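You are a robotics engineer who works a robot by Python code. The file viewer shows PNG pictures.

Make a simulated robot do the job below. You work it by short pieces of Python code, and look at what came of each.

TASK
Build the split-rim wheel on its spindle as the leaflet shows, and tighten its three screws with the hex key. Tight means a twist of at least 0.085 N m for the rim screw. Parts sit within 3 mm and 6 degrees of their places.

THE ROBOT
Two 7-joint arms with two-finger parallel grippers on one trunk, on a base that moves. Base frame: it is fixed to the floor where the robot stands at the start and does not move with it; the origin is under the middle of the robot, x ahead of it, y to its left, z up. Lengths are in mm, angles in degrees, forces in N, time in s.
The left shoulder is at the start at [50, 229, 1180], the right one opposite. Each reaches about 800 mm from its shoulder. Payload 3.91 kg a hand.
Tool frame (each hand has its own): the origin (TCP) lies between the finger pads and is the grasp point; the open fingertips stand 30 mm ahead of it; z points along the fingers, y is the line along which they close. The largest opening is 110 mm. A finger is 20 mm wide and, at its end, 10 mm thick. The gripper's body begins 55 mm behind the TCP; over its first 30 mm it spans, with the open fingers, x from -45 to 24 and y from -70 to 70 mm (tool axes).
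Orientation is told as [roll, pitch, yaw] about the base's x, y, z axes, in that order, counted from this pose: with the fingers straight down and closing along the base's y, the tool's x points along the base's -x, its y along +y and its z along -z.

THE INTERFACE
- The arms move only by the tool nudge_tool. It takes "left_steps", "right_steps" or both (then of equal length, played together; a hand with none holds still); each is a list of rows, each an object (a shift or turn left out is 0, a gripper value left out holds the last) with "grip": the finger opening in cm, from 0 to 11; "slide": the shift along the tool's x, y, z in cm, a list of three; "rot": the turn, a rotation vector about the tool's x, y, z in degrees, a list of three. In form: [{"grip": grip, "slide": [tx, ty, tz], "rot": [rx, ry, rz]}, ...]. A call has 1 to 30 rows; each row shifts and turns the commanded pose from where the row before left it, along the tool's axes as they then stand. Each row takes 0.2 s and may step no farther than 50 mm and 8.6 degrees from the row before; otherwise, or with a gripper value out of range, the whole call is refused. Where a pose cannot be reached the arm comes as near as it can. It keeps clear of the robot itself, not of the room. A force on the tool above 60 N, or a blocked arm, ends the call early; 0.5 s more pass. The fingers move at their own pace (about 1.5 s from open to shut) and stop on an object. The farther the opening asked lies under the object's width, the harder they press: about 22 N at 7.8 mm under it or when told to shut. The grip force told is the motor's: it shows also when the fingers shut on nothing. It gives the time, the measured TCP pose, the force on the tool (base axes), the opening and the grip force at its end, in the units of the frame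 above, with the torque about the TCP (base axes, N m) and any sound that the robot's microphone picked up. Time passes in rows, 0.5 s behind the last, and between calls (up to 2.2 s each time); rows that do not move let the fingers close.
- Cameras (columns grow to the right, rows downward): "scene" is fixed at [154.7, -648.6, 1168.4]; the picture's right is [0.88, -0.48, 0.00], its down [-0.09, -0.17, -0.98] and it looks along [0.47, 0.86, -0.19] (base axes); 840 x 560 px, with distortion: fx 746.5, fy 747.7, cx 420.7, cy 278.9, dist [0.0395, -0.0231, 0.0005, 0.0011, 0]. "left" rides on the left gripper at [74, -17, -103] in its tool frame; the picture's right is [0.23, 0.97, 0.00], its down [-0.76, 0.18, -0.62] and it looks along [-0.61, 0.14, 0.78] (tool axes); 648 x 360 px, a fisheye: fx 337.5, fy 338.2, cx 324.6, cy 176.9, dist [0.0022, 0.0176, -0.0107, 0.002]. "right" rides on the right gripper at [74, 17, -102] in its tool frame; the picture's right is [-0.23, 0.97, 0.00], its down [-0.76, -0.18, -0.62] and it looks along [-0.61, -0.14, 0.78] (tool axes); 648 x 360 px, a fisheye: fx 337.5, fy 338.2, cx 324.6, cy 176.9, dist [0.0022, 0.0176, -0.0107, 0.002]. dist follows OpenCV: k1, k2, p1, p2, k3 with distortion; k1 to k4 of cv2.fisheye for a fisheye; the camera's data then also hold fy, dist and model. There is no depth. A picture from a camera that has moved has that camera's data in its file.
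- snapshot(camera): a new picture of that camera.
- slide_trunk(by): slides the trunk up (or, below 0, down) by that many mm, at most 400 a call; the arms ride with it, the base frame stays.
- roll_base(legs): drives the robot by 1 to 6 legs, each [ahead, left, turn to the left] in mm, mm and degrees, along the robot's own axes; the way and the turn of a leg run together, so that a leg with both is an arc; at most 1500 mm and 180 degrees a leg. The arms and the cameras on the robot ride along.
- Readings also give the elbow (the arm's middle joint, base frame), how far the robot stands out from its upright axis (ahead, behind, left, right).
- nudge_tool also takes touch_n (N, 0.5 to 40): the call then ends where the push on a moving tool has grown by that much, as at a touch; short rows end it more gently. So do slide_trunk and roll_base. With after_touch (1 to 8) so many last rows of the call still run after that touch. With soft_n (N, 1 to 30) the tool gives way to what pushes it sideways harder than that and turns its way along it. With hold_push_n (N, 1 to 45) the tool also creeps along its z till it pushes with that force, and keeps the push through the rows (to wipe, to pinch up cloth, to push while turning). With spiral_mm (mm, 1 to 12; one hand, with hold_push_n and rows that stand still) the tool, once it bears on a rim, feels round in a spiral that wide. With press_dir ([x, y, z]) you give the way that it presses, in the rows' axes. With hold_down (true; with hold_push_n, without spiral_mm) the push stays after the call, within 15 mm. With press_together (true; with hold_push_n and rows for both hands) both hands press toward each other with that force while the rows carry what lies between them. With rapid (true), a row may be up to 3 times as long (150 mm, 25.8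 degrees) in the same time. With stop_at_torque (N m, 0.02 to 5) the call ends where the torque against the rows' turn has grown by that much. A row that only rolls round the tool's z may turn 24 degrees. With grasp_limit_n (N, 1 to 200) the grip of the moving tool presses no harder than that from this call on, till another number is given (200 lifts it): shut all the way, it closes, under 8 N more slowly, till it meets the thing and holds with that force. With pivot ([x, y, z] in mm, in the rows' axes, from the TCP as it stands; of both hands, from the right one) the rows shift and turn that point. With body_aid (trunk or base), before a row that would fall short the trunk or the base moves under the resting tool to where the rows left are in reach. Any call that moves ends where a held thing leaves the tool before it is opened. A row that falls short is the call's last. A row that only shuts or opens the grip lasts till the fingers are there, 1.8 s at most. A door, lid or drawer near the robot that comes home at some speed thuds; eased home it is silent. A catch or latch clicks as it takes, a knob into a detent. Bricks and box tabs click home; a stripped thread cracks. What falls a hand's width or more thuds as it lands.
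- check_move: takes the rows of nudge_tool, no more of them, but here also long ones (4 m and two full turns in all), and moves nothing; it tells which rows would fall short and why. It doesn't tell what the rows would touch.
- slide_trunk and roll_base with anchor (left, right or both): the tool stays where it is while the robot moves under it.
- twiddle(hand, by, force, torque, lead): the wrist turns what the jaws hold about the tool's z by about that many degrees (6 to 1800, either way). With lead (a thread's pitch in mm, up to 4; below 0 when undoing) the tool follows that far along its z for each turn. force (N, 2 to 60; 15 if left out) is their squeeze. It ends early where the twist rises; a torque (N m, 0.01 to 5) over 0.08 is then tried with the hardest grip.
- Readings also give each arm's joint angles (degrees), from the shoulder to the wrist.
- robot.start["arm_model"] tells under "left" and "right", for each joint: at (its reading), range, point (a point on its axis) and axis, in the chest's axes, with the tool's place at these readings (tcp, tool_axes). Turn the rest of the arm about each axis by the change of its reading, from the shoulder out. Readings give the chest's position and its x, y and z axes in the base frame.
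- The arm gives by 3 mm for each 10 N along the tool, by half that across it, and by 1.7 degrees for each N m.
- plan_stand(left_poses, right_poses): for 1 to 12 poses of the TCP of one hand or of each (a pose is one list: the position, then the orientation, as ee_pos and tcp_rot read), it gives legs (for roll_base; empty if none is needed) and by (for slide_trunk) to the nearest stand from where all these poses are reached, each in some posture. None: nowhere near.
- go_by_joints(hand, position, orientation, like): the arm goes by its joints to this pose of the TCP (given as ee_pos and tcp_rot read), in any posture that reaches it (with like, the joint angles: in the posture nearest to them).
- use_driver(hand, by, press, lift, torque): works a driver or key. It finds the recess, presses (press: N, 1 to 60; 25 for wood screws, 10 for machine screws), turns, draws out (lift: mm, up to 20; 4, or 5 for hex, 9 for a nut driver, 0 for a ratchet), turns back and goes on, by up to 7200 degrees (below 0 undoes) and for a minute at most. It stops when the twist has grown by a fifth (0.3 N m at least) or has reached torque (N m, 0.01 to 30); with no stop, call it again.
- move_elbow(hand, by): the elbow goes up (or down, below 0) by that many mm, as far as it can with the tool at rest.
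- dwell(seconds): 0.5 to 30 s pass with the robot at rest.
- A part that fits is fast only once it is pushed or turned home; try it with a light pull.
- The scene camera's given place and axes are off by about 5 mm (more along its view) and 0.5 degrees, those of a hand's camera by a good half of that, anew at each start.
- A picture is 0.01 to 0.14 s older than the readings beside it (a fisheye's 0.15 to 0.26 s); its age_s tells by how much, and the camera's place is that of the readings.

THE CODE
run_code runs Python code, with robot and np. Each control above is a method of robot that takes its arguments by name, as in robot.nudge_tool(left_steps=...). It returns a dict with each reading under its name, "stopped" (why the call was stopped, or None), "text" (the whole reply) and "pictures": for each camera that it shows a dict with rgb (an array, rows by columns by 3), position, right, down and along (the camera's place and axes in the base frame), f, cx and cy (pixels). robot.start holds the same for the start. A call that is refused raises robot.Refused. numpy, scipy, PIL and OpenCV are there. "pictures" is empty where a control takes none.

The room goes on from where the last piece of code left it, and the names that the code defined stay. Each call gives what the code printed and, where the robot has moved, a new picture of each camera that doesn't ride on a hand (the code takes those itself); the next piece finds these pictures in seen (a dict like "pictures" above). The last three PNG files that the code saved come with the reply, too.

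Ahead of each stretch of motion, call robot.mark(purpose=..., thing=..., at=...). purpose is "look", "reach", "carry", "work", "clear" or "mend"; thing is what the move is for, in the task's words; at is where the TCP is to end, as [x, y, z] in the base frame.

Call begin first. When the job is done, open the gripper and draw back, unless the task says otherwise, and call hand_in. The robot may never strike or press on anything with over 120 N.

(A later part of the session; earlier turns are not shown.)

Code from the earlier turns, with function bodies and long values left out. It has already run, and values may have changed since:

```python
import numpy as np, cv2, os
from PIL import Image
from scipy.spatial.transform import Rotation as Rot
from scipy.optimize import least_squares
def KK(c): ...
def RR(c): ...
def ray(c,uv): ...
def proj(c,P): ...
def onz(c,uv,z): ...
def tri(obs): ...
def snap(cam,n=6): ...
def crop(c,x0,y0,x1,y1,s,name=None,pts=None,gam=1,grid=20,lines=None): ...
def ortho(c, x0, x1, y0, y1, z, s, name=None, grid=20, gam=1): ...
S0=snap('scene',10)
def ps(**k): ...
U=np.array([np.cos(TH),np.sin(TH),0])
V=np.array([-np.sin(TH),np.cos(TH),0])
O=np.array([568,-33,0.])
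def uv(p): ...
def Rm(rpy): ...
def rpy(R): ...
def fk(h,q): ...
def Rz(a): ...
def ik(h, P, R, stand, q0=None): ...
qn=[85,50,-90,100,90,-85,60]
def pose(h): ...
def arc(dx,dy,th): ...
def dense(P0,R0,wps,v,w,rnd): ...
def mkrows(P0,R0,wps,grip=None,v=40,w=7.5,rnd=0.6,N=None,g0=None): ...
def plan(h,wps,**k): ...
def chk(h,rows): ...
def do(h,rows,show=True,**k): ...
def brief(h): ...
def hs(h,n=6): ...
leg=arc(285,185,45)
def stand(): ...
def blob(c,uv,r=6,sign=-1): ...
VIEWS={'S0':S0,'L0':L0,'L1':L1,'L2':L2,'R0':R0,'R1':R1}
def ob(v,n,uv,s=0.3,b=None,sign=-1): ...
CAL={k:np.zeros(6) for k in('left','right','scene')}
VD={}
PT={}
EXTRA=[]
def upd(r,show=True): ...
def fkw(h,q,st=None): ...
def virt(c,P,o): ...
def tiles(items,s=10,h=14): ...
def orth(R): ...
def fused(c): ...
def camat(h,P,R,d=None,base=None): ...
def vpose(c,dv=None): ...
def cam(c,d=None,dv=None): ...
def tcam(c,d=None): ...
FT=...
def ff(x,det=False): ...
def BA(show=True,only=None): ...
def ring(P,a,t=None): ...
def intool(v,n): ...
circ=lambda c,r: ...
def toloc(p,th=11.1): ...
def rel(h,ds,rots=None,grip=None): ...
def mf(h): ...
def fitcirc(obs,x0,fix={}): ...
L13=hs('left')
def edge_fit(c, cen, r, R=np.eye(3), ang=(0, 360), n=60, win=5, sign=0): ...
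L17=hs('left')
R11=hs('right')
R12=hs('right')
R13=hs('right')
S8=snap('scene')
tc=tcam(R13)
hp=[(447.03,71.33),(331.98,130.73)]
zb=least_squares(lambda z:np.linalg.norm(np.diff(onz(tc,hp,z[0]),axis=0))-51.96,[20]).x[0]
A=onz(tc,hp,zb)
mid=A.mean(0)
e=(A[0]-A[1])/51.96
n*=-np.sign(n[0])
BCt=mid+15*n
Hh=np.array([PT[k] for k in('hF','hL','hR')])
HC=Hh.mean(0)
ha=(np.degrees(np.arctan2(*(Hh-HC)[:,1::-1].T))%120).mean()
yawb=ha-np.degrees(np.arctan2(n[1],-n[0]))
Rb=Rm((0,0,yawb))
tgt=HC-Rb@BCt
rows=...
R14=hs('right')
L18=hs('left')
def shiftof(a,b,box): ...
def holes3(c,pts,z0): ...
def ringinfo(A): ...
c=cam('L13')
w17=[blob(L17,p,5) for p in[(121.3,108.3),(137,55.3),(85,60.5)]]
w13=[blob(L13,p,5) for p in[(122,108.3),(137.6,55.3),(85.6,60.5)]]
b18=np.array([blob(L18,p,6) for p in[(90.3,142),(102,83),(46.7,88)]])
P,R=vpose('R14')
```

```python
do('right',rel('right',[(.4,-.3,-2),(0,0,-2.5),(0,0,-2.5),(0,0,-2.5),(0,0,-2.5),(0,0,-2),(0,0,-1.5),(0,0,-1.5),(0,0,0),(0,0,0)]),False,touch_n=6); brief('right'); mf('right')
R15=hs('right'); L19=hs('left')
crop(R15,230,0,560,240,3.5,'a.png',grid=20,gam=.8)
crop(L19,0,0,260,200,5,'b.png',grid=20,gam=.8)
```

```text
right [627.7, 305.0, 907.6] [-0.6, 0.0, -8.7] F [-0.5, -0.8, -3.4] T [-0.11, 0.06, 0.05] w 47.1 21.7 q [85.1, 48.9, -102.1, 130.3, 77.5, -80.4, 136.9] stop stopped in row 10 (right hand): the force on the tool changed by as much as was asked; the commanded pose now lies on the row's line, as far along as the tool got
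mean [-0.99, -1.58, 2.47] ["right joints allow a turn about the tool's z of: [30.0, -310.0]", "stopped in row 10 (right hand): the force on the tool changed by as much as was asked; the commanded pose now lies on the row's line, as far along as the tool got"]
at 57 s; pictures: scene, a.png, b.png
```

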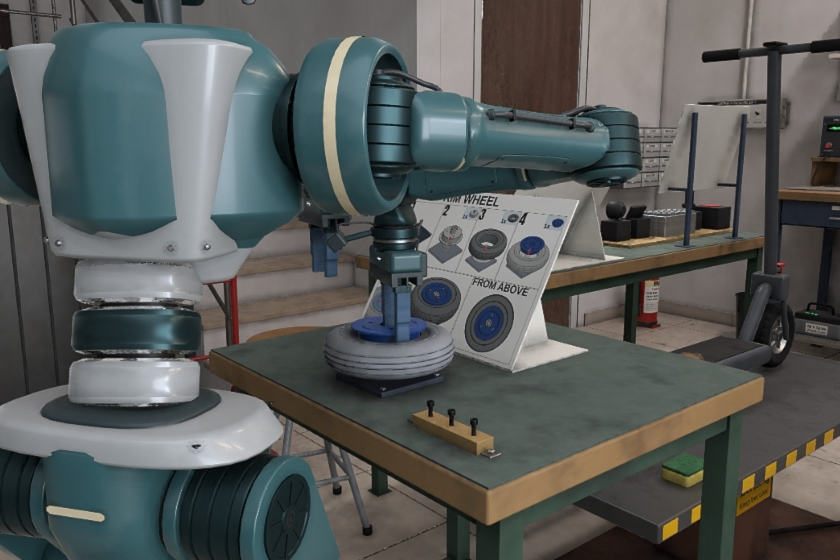

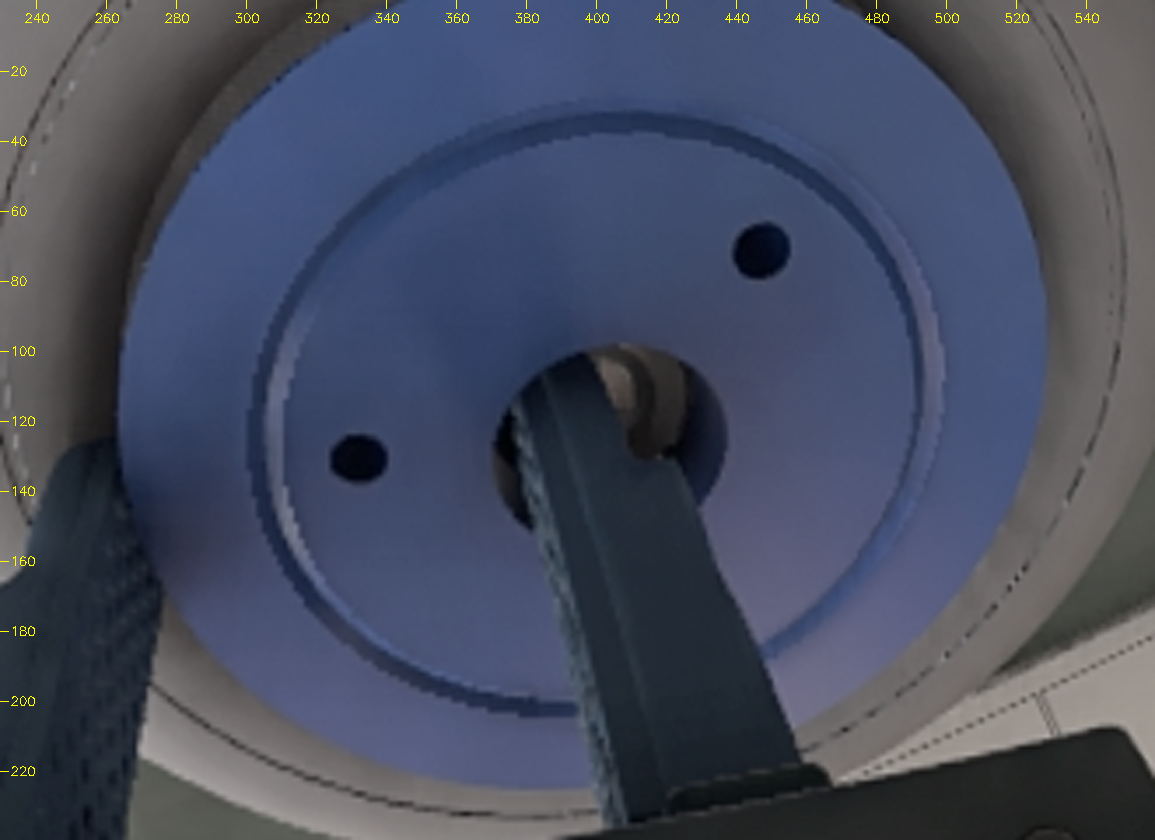

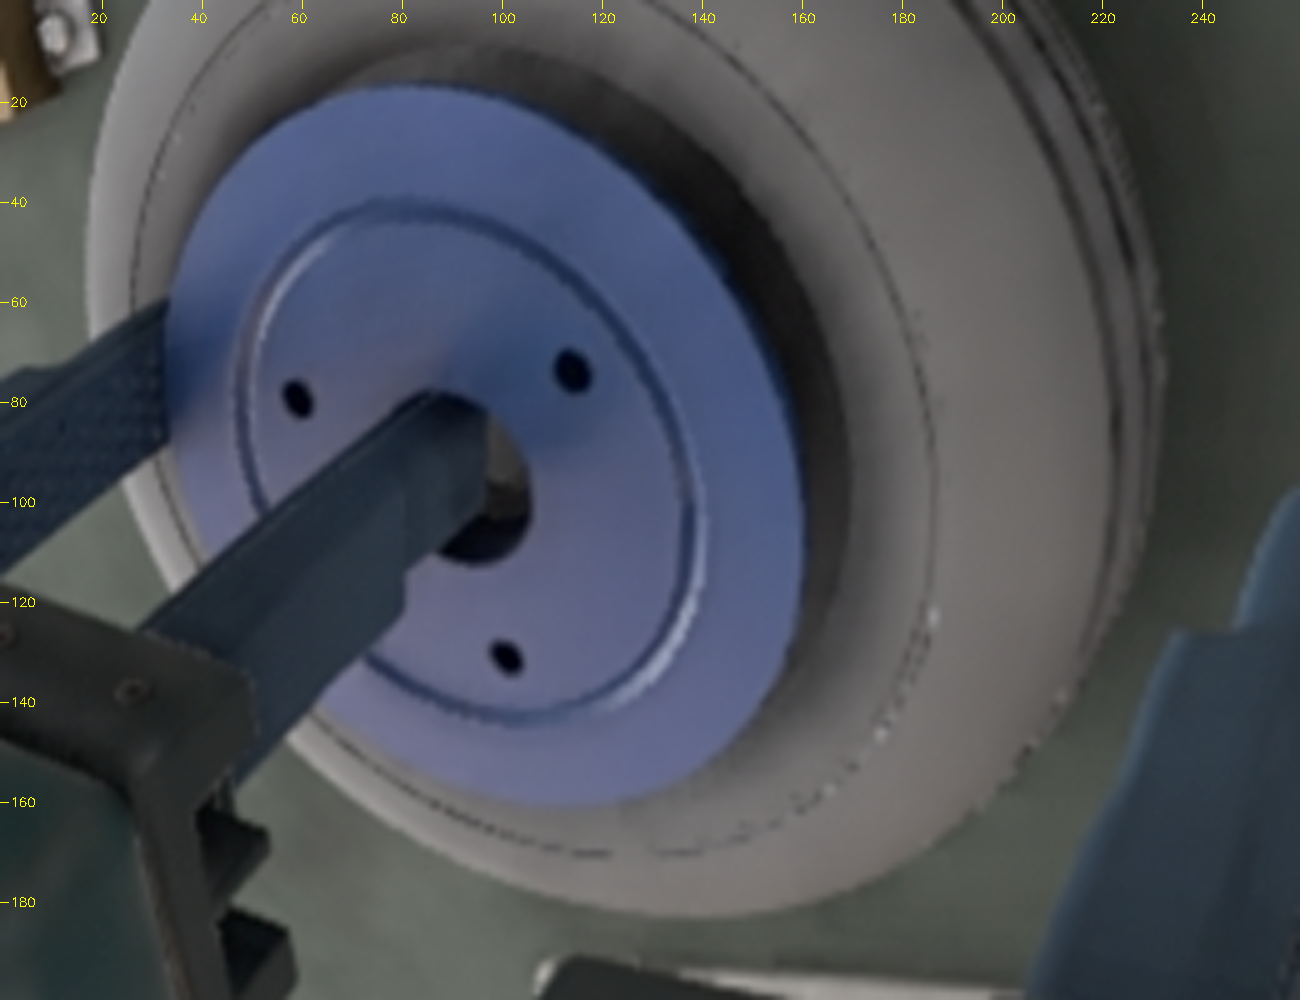

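```python
b19=np.array([blob(L19,p,6) for p in[(101,131),(114.3,74),(59.3,79.3)]]); print(holes3(cam('L13'),b19,887))
robot.mark(purpose='clear',thing='blue rim half',at=[627.7,305,950])
do('right',[{'slide':[0,0,-.05],'grip':5.6},{},{},{}],False); brief('right'); mf('right')
R16=hs('right'); VIEWS['R16']=R16; L20=hs('left')
crop(R16,230,0,560,240,3.5,'a.png',grid=20,gam=.8)
crop(L20,0,0,260,200,5,'b.png',grid=20,gam=.8)
```

```text
(array([633.21, 338.74, 887.65]), array([10.86, 10.46, 11.05]), array([29.82, 30.06, 30.12]))
right [627.3, 303.4, 908.1] [-0.6, 0.0, -8.7] F [0.3, -0.4, -0.6] T [-0.01, 0.02, 0.03] w 56.1 0.1 q [85.0, 49.0, -102.1, 130.2, 77.5, -80.4, 136.8] stop None
mean [0.13, -0.15, 0.04] ["right joints allow a turn about the tool's z of: [30.0, -310.0]"]
at 58 s; pictures: scene, a.png, b.png
```

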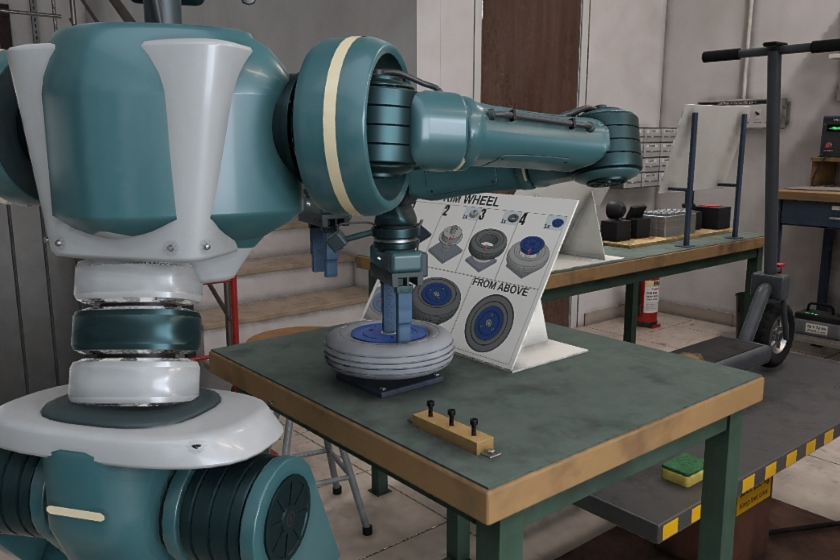

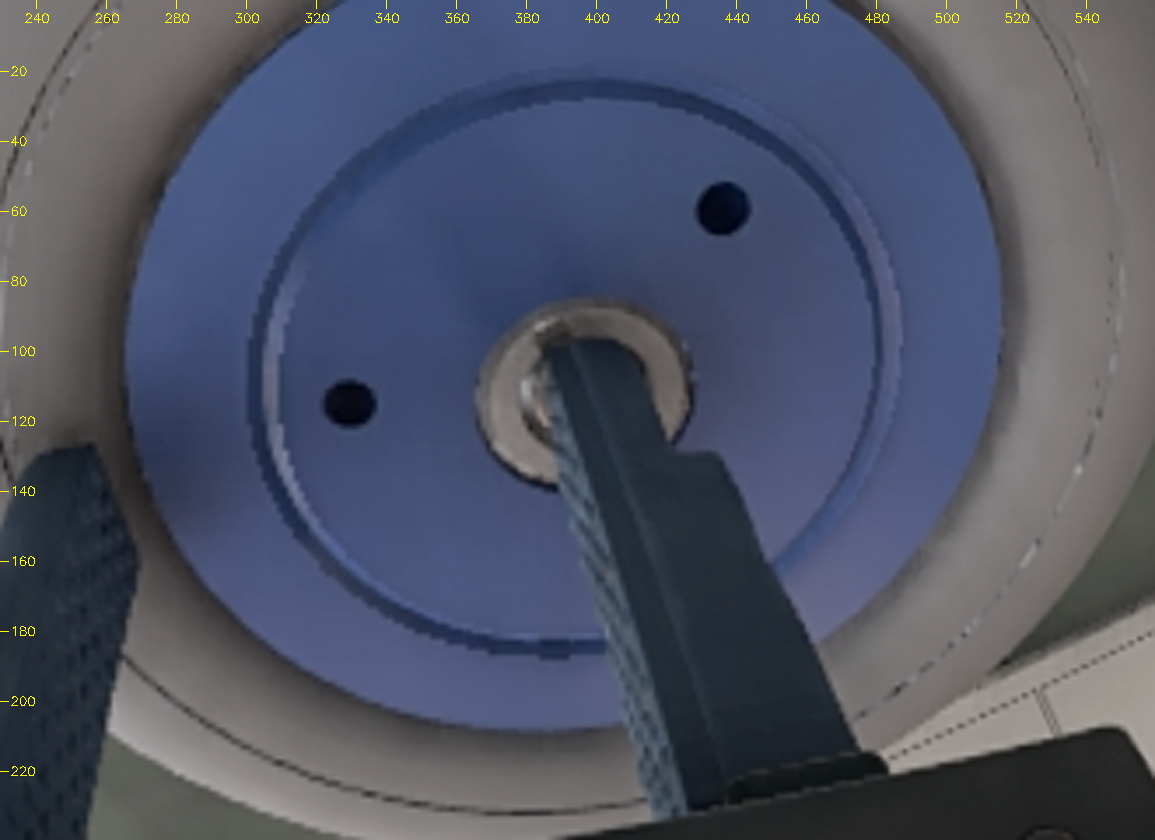

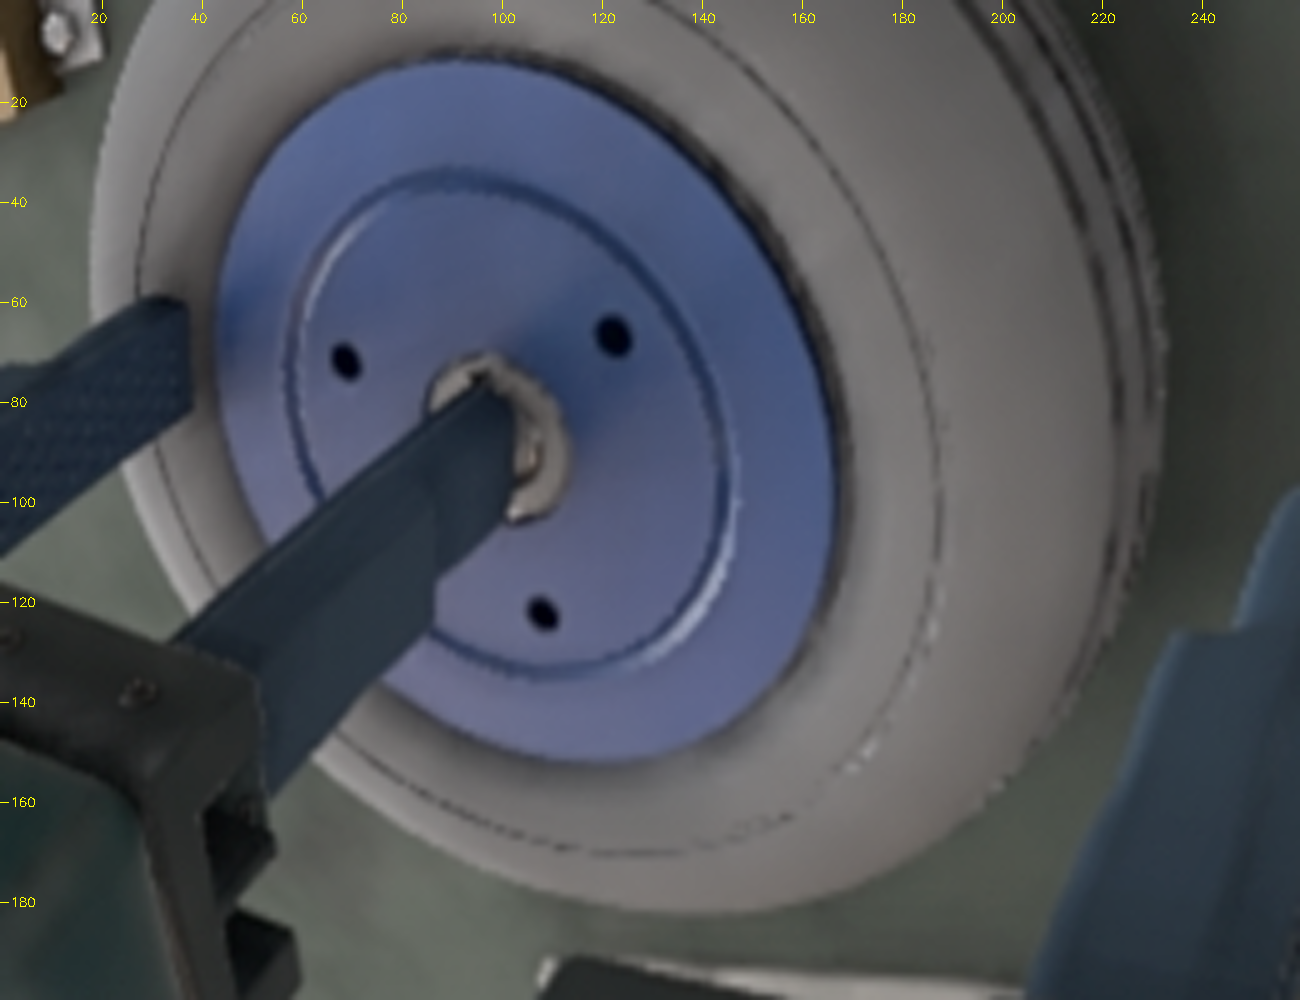

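```python
b20=np.array([blob(L20,p,6) for p in[(108,122.3),(122.3,66.7),(68.7,72)]]); print(holes3(cam('L13'),b20,875))
VIEWS['L20']=L20
print('key',onz(cam('R14'),[(641,52),(571,95),(575,124.5)],800.5).round(1),PT['kt'],PT['ks'])
def tab(u,v,z): return O+u*U+v*V+[0,0,z]
RA=Rz(11.1)@Rot.from_euler('x',-45,degrees=True).as_matrix()@Rm((0,0,-90))
RB=Rz(11.1)@Rot.from_euler('x',45,degrees=True).as_matrix()@Rm((0,0,0))
print(RA[:,2].round(2),RB[:,2].round(2))
for st in [(230,225,11,1180),(250,215,15,1180),(215,240,11,1180)]:
    print(st,uv(st))
    for h,n,P,R in [('right','s3',(612,64,862),Rm((0,0,11))),('right','s1',(596,143,862),Rm((0,0,11))),('right','hole',(614,361,915),Rm((0,0,11))),('right','holeF',(663,343,960),Rm((0,0,50))),
        ('left','key',(699,560,831),Rm((0,0,-79))),('left','park',(640,585,975),Rm((0,0,11))),('left','give',tab(110,440,1010),RA),('right','take',tab(110,370,1045),RB)]:
        print('  ',h,n,*ik(h,P,R,st,qn))
```

```text
(array([633.65, 337.59, 873.99]), array([10.46, 10.42, 10.28]), array([30.04, 29.95, 30.01]))
key [[693.  580.8 800.5]
 [715.2 493.9 800.5]
 [747.8 500.2 800.5]] [694.18844994 582.3751211  799.92498213] [749.35654754 501.02062624 800.58839353]
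[ 0.14 -0.69 -0.71] [-0.14  0.69 -0.71]
(230, 225, 11, 1180) [-282.  318.]
   right s3 [ 69.  61. -93. 124.  69. -79.  66.] 0.0 [ 527. -217. 1118.]
   right s1 [ 73.  46. -97. 122.  69. -80.  79.] 0.0 [ 579. -152. 1109.]
   right hole [ 85.   5. -97.  89.  85. -82.  85.] 0.0 [ 627.   64. 1148.]
   right holeF [ 91.   8. -96.  85.  91. -84.  38.] 0.0 [ 631.   46. 1181.]
   left key [ 73.  39. -92.  78.  79. -75. -50.] 0.0 [ 437.  683. 1104.]
   left park [ 91.  55. -94. 100.  90. -87.  45.] 0.0 [ 380.  734. 1181.]
   left give [ 62.  60. -64. 119. 106. -61. -40.] 0.0 [ 337.  744. 1108.]
   right take [ 75.  30. -74. 112.  90. -59.  78.] 0.0 [ 615.  -74. 1115.]
(250, 215, 15, 1180) [-264.  305.]
   right s3 [ 66.  66. -92. 131.  66. -79.  72.] 0.0 [ 557. -224. 1119.]
   right s1 [ 71.  49. -97. 128.  66. -81.  86.] 0.0 [ 614. -152. 1105.]
   right hole [ 85.   7. -98.  94.  84. -82.  92.] 0.0 [ 661.   67. 1150.]
   right holeF [ 91.  12. -97.  91.  91. -83.  44.] 0.0 [ 666.   44. 1184.]
   left key [ 73.  37. -93.  78.  79. -75. -51.] 0.0 [ 435.  678. 1103.]
   left park [ 91.  52. -94. 100.  90. -87.  43.] 0.0 [ 376.  728. 1183.]
   left give [ 62.  58. -64. 119. 107. -63. -42.] 0.0 [ 331.  736. 1104.]
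   right take [ 75.  33. -74. 119.  85. -58.  86.] 0.0 [ 651.  -74. 1116.]
(215, 240, 11, 1180) [-294.  336.]
   right s3 [ 69.  63. -92. 122.  71. -78.  61.] 0.0 [ 505. -208. 1122.]
   right s1 [ 73.  48. -96. 121.  70. -80.  75.] 0.0 [ 556. -149. 1112.]
   right hole [ 85.   7. -97.  90.  85. -82.  83.] 0.0 [ 614.   64. 1149.]
   right holeF [ 91.  10. -96.  85.  91. -84.  35.] 0.0 [ 618.   47. 1181.]
   left key [ 73.  35. -92.  74.  80. -75. -50.] 0.0 [ 437.  683. 1102.]
   left park [ 91.  51. -94.  97.  90. -87.  46.] 0.0 [ 383.  739. 1183.]
   left give [ 63.  56. -65. 116. 104. -62. -38.] 0.0 [ 342.  749. 1103.]
   right take [ 75.  32. -73. 111.  93. -59.  74.] 0.0 [ 596.  -72. 1116.]
at 58 s; pictures: none, as the robot has not moved
```

```python
rr=plan('right',[((627.5,303.5,930),(0,0,-7),15),((628,306,955),(0,0,20))],N=6,rnd=.5,grip=2.6)
rr[0]['grip']=5.6; rr[1]['grip']=5.6
lr=plan('left',[((640,590,975),(0,0,11))],N=6,rnd=.8)
upd(robot.nudge_tool(left_steps=lr,right_steps=rr),False); brief('left'); brief('right')
R17=hs('right'); VIEWS['R17']=R17
st=stand(); dl=Rz(-st[2])@np.array([240-st[0],220-st[1],0]); leg=arc(dl[0],dl[1],13-st[2]); print(leg)
robot.mark(purpose='reach',thing='rim screw',at=[596,143,860])
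upd(robot.roll_base(legs=[leg],anchor='left'))
R18=hs('right'); VIEWS['R18']=R18; L21=hs('left'); VIEWS['L21']=L21
Image.fromarray(np.vstack([crop(c,0,0,648,260,2,None,grid=40,gam=.8) for c in (R17,R18,L21)])).save('a.png')
```

```text
Traceback (most recent call last):
  File "code53", line 5, in <module>
    upd(robot.nudge_tool(left_steps=lr,right_steps=rr),False); brief('left'); brief('right')
        ~~~~~~~~~~~~~~~~^^^^^^^^^^^^^^^^^^^^^^^^^^^^^^
Refused: row 4 steps farther than a row can; nothing moved
at 58 s; pictures: scene
```

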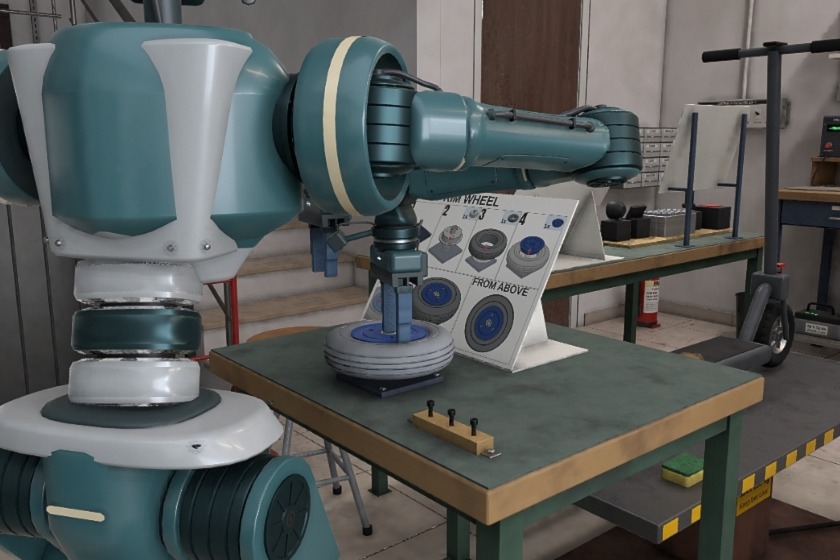

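```python
rr=plan('right',[((627.5,303.5,930),(0,0,-7),15),((628,306,950),(0,0,20))],rnd=.5,grip=2.6)
rr[0]['grip']=5.6; rr[1]['grip']=5.6
lr=plan('left',[((640,590,975),(0,0,11))],N=len(rr),rnd=.8)
upd(robot.nudge_tool(left_steps=lr,right_steps=rr),False); brief('left'); brief('right')
R17=hs('right'); VIEWS['R17']=R17
st=stand(); dl=Rz(-st[2])@np.array([240-st[0],220-st[1],0]); leg=arc(dl[0],dl[1],13-st[2]); print(leg)
robot.mark(purpose='reach',thing='rim screw',at=[596,143,860])
upd(robot.roll_base(legs=[leg],anchor='left'))
R18=hs('right'); VIEWS['R18']=R18; L21=hs('left'); VIEWS['L21']=L21
Image.fromarray(np.vstack([crop(c,0,0,648,260,2,None,grid=40,gam=.8) for c in (R17,R18,L21)])).save('a.png')
```

```text
left [637.1, 590.6, 974.4] [-0.1, 0.1, 10.8] F [0.2, -0.2, -0.1] T [-0.05, 0.0, 0.01] w 44.4 0.0 q [88.0, 12.5, -89.0, 70.6, 88.1, -89.9, 23.5] stop None
right [626.6, 306.7, 951.8] [0.4, -0.1, 19.9] F [-0.6, 0.4, 0.0] T [0.03, 0.01, -0.02] w 26.2 0.0 q [89.9, 49.8, -98.0, 132.2, 84.3, -83.7, 108.1] stop None
[-25.675217051915045, 52.7556865797725, -32.35652407874647]
clock: 64.7
left_ee_pos: [633.9, 595.5, 974.3]
left_tcp_rot: [-0.2, -0.1, 11.3]
left_contact_force: [0.2, 0.2, 0.9]
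left_torque: [0.0, -0.03, 0.0]
left_grip_width: 44.4
left_gripper_force: 0.1
left_joint angles: [88.2, 54.6, -89.7, 100.0, 88.7, -88.9, 43.1]
left_elbow: [369.9, 734.8, 1167.8]
right_ee_pos: [591.3, 143.6, 950.9]
right_tcp_rot: [0.3, -0.1, -11.9]
right_contact_force: [-0.2, 0.3, 0.0]
right_torque: [-0.01, 0.03, -0.04]
right_grip_width: 26.2
right_gripper_force: 0.1
right_joint angles: [90.9, 49.8, -98.9, 132.2, 84.7, -83.2, 108.2]
right_elbow: [604.2, -155.8, 1176.5]
trunk travel left (down, up): [-396.0, 107.0]
robot x, y, heading: [239.3, 221.6, 13.6]
stands out: [519.0, 295.0, 533.0, 515.0]
chest position: [239.4, 222.7, 1176.4]
chest axes: [[0.9721, 0.2347, 0.0002], [-0.2347, 0.9721, 0.0001], [-0.0002, -0.0001, 1.0]]
at 65 s; pictures: scene, a.png
```

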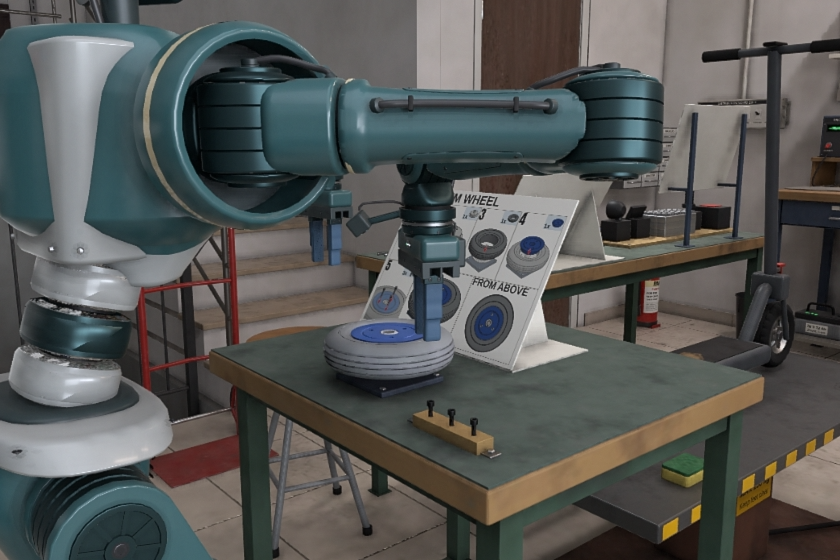

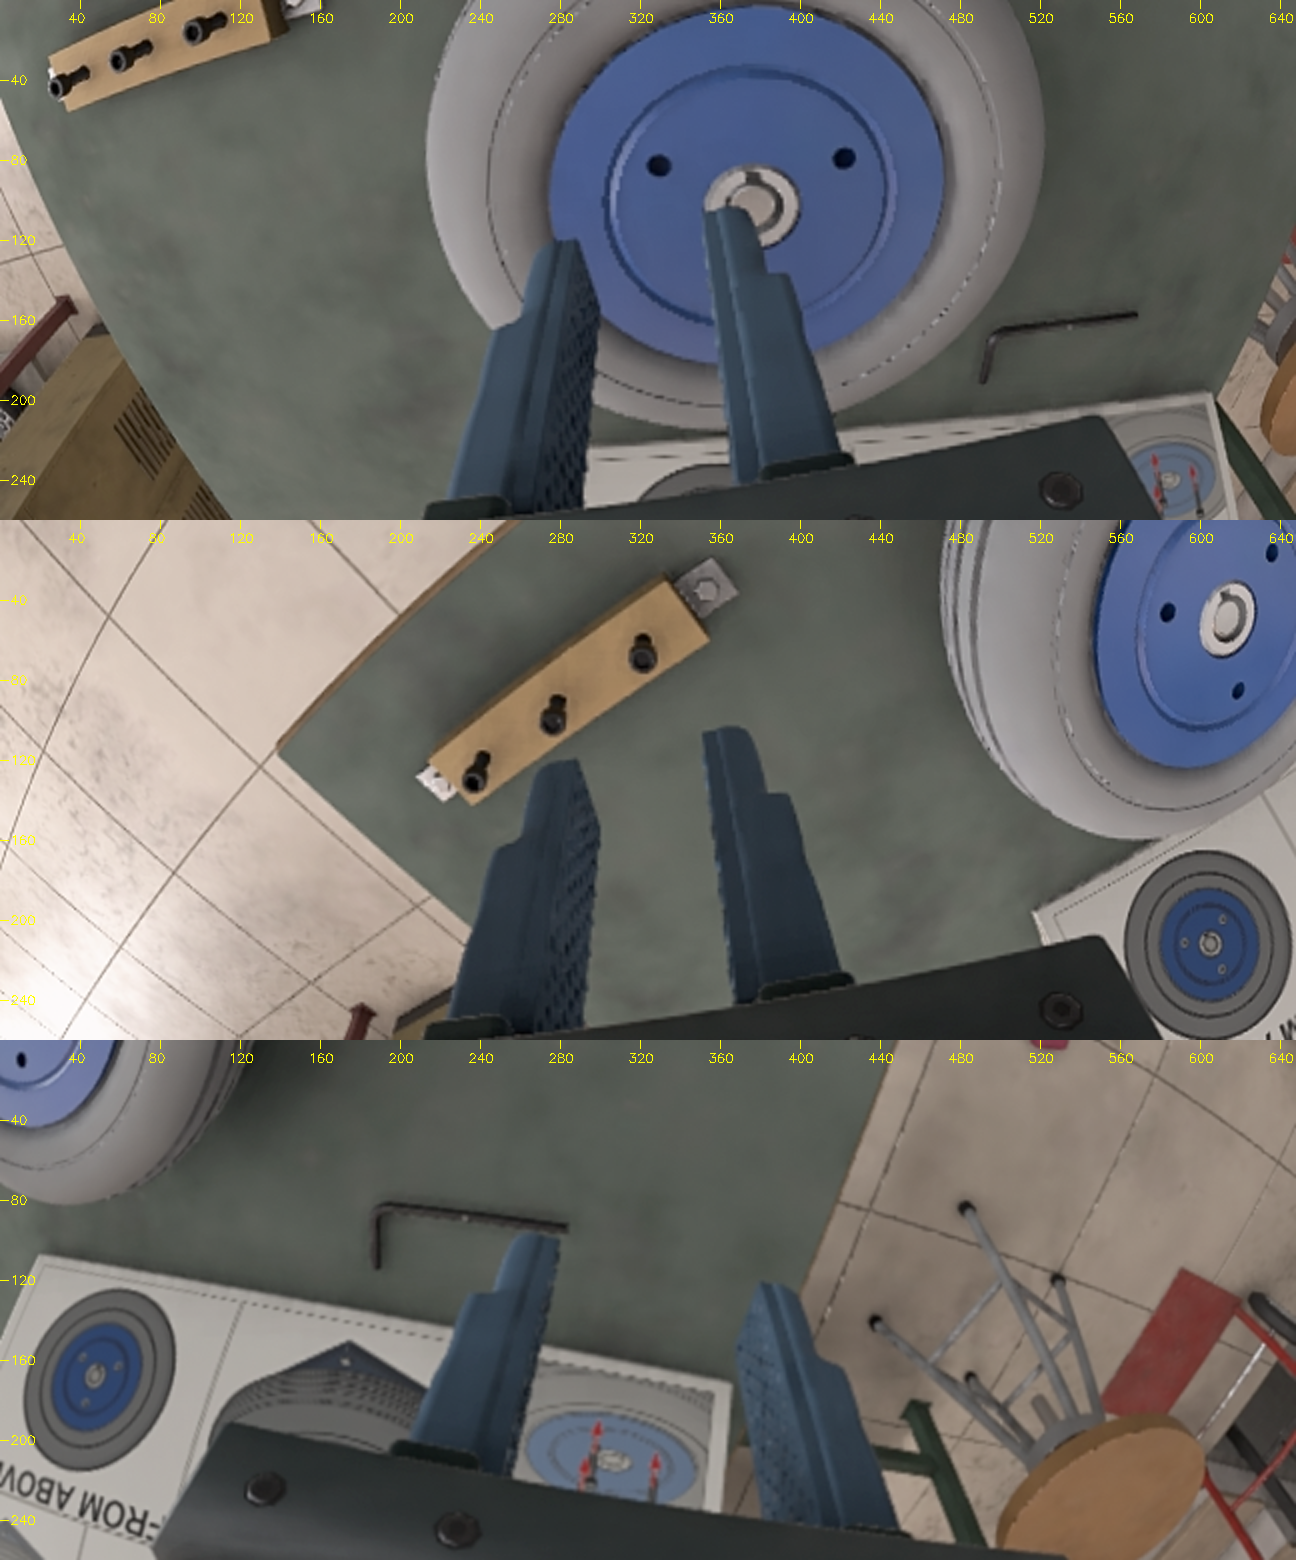

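```python
crop(R18,220,45,340,145,11,'a.png',grid=10,gam=.6)
crop(R17,15,0,125,60,12,'b.png',grid=10,gam=.6)
crop(S0,418,392,488,442,18,'c.png',grid=5,gam=.6)
```

```text
at 65 s; pictures: a.png, b.png, c.png
```

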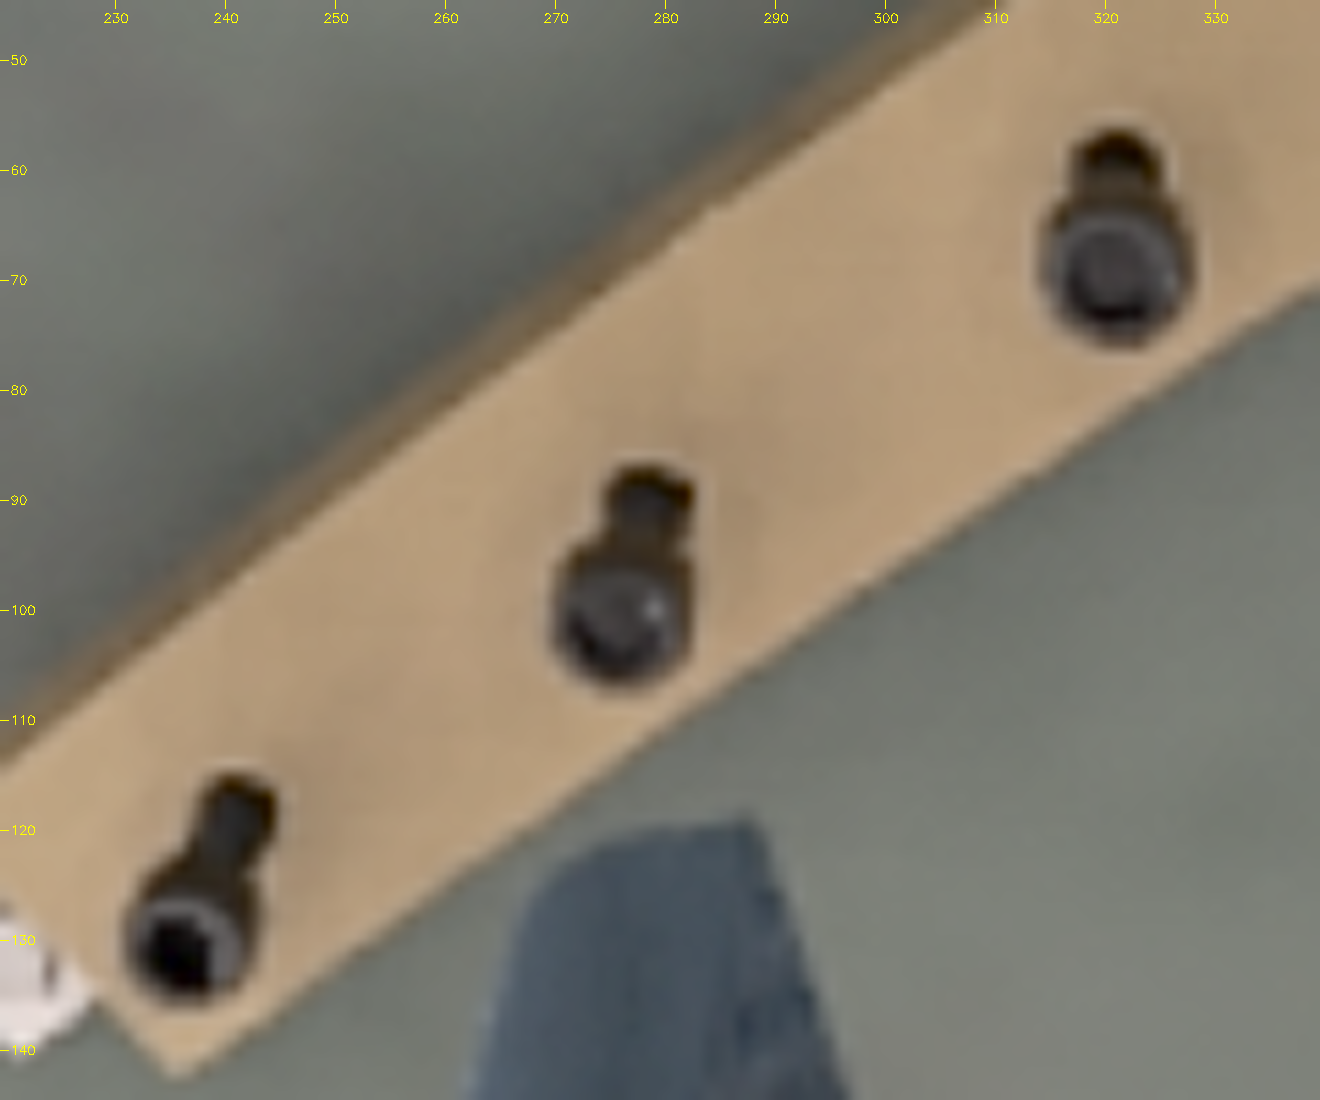

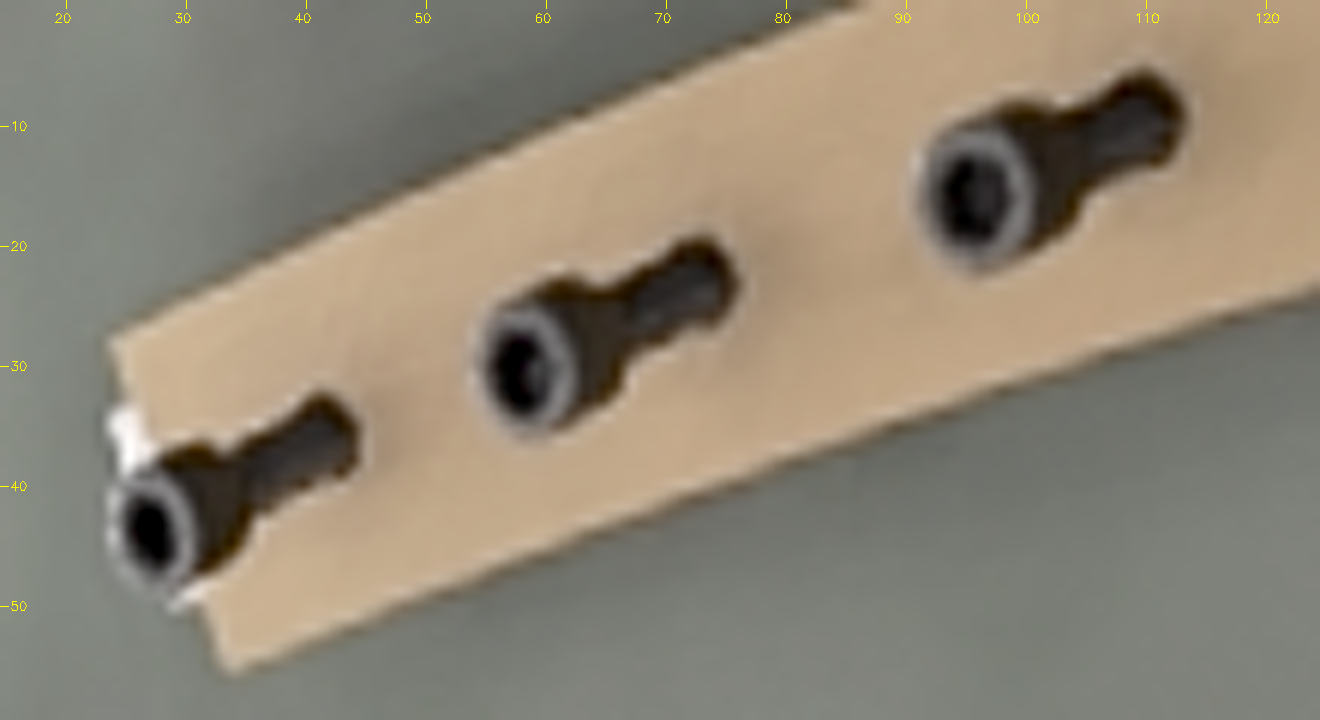

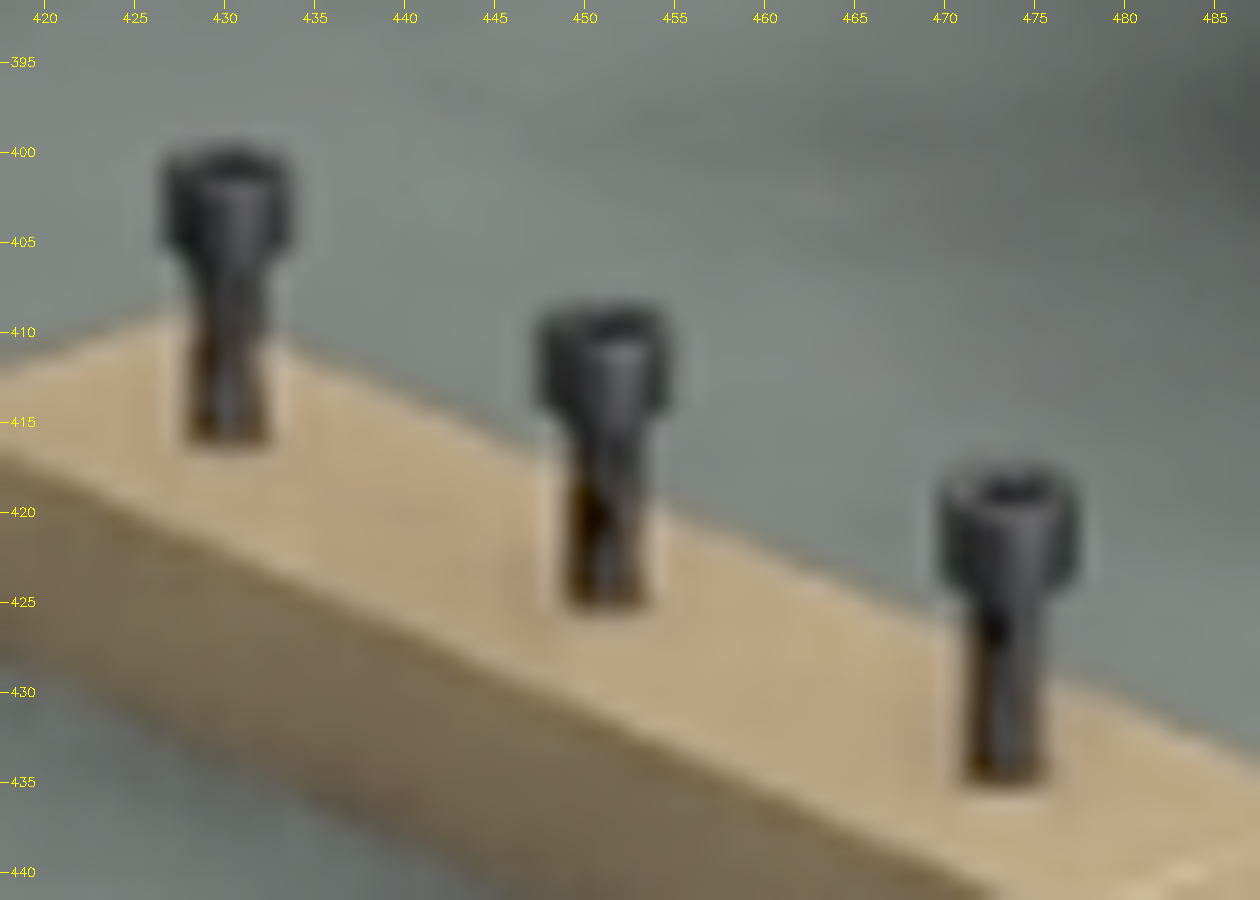

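```python
for n,a,b,c in [('s1',(321,70),(95.7,16),(430.2,401)),('s2',(276,101.5),(58.2,30.3),(451.1,409.8)),('s3',(236.3,131),(27.2,43.5),(473.6,419))]:
    ob('R18',n,a,.4); ob('R17',n,b,.4); ob('S0',n,c,.4)
for n,a,b,c in [('f1',(321,60),(109.5,9.3),(430.2,415.4)),('f2',(278.5,90.5),(72.7,23),(451.2,424.5)),('f3',(241,118.3),(41.5,36),(473.4,434.3))]:
    ob('R18',n,a,.5); ob('R17',n,b,.5); ob('S0',n,c,.5)
ob('R16','BL',(436,59),b=10); ob('R16','BR',(329.5,115),b=10); ob('R17','BL',(421.7,79),b=8); ob('R17','BR',(329,82.5),b=8)
ob('R18','BL',(635.5,16),b=6); ob('R18','BR',(583.5,45.7),b=6); ob('R18','BF',(618.7,85),b=6); ob('R18','sp',(613.5,49.3),.8)
for n,p in zip(('BF','BL','BR'),b20): ob('L20',n,p)
ob('L20','ks',(289.5,183.3),.7); ob('L21','BF',(10.5,9.7),.5); ob('L21','ks',(188.3,114),.6); ob('L21','kt',(284,93.5),.6); ob('R17','kt',(568,157),.7); ob('R17','ks',(491.5,190.7),.7)
EXTRA.append(lambda P,C,D:np.r_[ring(P,('BL','BR','BF')),(np.mean([P[n][:2] for n in('BL','BR','BF')],0)-P['sp'][:2])/.4,(P['s1'][2]-P['s2'][2])/.2,(P['s3'][2]-P['s2'][2])/.2,(P['kt'][2]-P['ks'][2])/.2])
BA(only=('sp','s1','s2','s3','f1','f2','f3','BL','BR','BF','kt','ks'))
c=cam('R18'); print('head dia',np.linalg.norm(np.diff(onz(c,[(314.3,69.5),(327.8,69.5)],PT['s1'][2]),axis=0)))
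c=cam('R16'); hb=edge_fit(c,PT['BL'],3.2,win=3,sign=1); print(fitcirc([(c,hb)],dict(x=PT['BL'][0],y=PT['BL'][1],r=3),dict(z=PT['BL'][2]))[0])
c=cam('R9'); hb=edge_fit(c,PT['hR'],2.6,win=3,sign=1); print(fitcirc([(c,hb)],dict(x=PT['hR'][0],y=PT['hR'][1],r=3),dict(z=PT['hR'][2]))[0])
```

```text
left [ 2.24 -1.15 -3.14 -0.02  0.12 -0.11] [0.51 0.31 0.83 0.08 0.11 0.08]
right [ 1.79 -0.1   4.14  0.   -0.39 -0.03] [0.52 0.37 0.81 0.1  0.13 0.08]
scene [-1.96  1.65 -8.88 -0.01  0.17  0.19] [1.93 2.37 1.8  0.11 0.09 0.1 ]
BF [662.9 342.9 875. ] [0.5 0.4 1. ]
BL [613.9 360.3 875. ] [0.5 0.4 1. ]
BR [623.4 309.1 875. ] [0.5 0.4 1. ]
f1 [595.6 141.3 814.2] [0.6 0.6 1.1]
f2 [603.7 102.  814. ] [0.7 0.7 1.1]
f3 [611.5  62.7 814. ] [0.7 0.7 1.1]
ks [749.2 500.9 801. ] [0.7 0.5 1.1]
kt [693.4 581.7 800.9] [0.6 0.6 1.1]
s1 [595.9 141.2 833.5] [0.6 0.5 1. ]
s2 [603.7 102.2 833.5] [0.6 0.6 1. ]
s3 [611.5  62.8 833.4] [0.7 0.7 1. ]
sp [633.4 337.6 873.3] [0.4 0.3 0.9]
{} cost 60.1 [ 9.64  0.45 -0.05]
{'L0': [-0.0, 0.4, -0.3], 'L1': [0.2, 0.6, 0.2], 'L2': [-1.2, -0.1, 0.0], 'L3': [0.5, -0.1, 0.2], 'L5': [-0.6, -0.1, 0.0], 'L6': [0.4, 0.0, 1.6], 'R0': [0.3, 0.1, 0.2], 'R1': [0.1, 0.9, -0.2], 'L7': [-0.3, -0.2, -0.1], 'L9': [-0.1, -0.3, -0.4], 'L10': [0.4, -0.4, -0.0], 'L11': [0.1, -0.3, -0.2], 'L12': [0.0, -0.0, -0.4], 'L13': [0.1, 0.8, 0.2], 'R6': [0.4, 0.4, 1.2], 'R7': [0.2, -0.9, -1.0], 'R9': [-0.1, -0.3, 0.2], 'R10': [-0.6, -0.8, -0.4], 'R11': [0.6, -0.2, 0.9], 'L20': [-0.9, 0.7, -0.4], 'L21': [0.1, -0.0, 0.4], 'R16': [0.5, 1.0, -0.1], 'R17': [-0.5, -0.9, -0.9], 'R18': [0.2, -0.0, -0.2]}
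head dia 9.042459735559728
{'x': 613.95, 'y': 360.29, 'r': 3.37, 'z': 874.9856956162809}
{'x': 623.46, 'y': 309.95, 'r': 3.08, 'z': 851.2209129449234}
at 65 s; pictures: none, as the robot has not moved
```

```python
Rs=Rm((0,0,11))
def over(n,z): return (PT[n][0],PT[n][1],z)
P,R=vpose('R18')
do('right',mkrows(P,R,[(over('s1',890),Rs,30),(over('s1',868),Rs,12)],grip=2.0,rnd=.6),False); brief('right')
R19=hs('right'); VIEWS['R19']=R19
crop(R19,200,50,400,190,7,'a.png',grid=10,gam=.6,pts=proj(cam('R19'),[PT[n] for n in('s1','s2','s3','f1','f2')]))
```

```text
right [596.3, 139.8, 868.5] [0.2, 0.1, 10.7] F [-0.1, -1.0, -0.1] T [-0.02, -0.02, -0.01] w 20.0 0.2 q [81.3, 48.4, -106.0, 127.1, 71.5, -75.7, 84.7] stop None
at 66 s; pictures: scene, a.png
```

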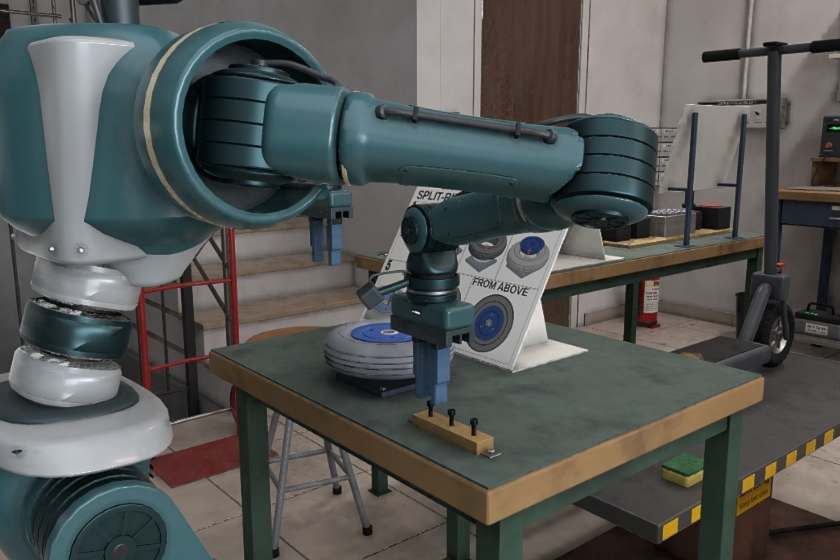

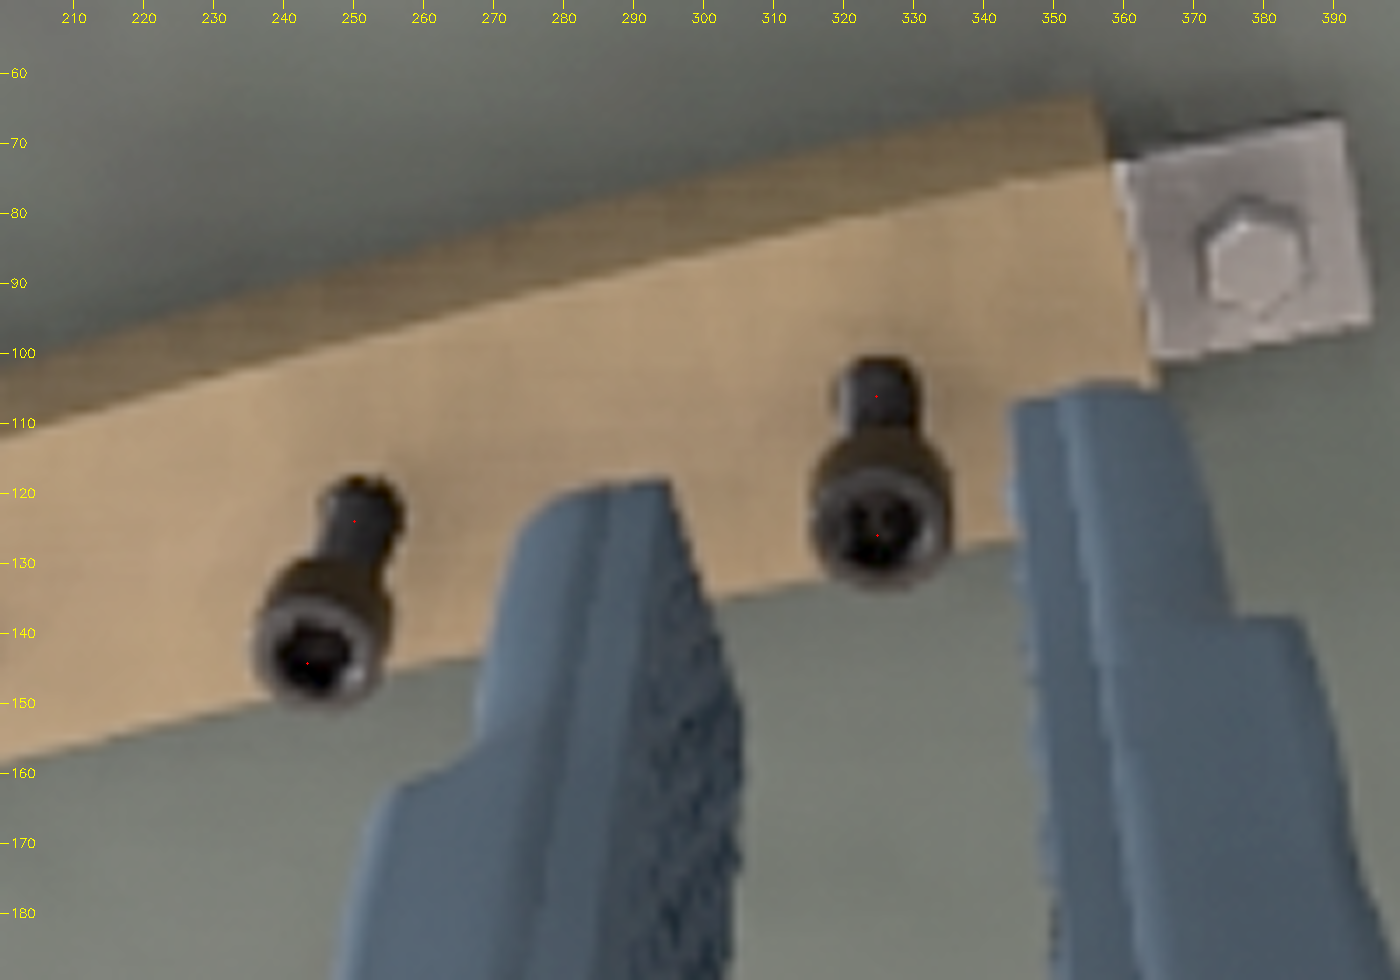

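```python
FT['right']+=[((1,10),(343.3,107)),((1,-10),(295,118)),((-1,-10),(305.7,152))]
ob('R19','s1',(325,125),.4); ob('R19','s2',(244.7,143.2),.4); ob('R19','f1',(324.8,105.3),.6); ob('R19','f2',(251,122.7),.6)
BA(False); print(CAL['right'].round(2),intool('R19','s1'),intool('R19','f1'))
def locate(v,obs,s=.4):
    c=VIEWS[v]
    def f(d): return np.r_[((proj(cam(c,dv=d),[PT[n] for n in obs])-np.array(list(obs.values())))/s).ravel(),d/np.array([.8,.8,.8,.12,.12,.12])]
    r=least_squares(f,np.zeros(6)); VD[v]=r.x; print(v,'delta',r.x.round(2),'res',(r.fun[:-6]*s).round(1)); return vpose(v)
P,R=vpose('R19'); d=np.array(over('s1',858))-P; print(d)
do('right',rel('right',[d*[1,1,.4],d*[0,0,.4],d*[0,0,.2]])+[{'grip':0}],False); brief('right')
R20=hs('right'); VIEWS['R20']=R20
crop(R20,270,80,390,190,8,'a.png',grid=10,gam=.6,pts=proj(tcam(R20),[(0,0,24.5),(0,0,29.5),(0,0,44)]))
```

```text
[ 1.95 -0.06  3.85 -0.01 -0.4  -0.03] [ 0.21  0.61 34.47] [ 0.46  0.64 53.8 ]
[ -0.42935949   0.70298774 -10.07883431]
right [594.8, 141.3, 858.5] [0.2, 0.0, 10.7] F [0.5, -0.2, 0.8] T [0.0, 0.01, 0.0] w 8.9 22.6 q [81.1, 47.5, -107.9, 126.0, 70.3, -74.0, 85.1] stop None
at 68 s; pictures: scene, a.png
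```

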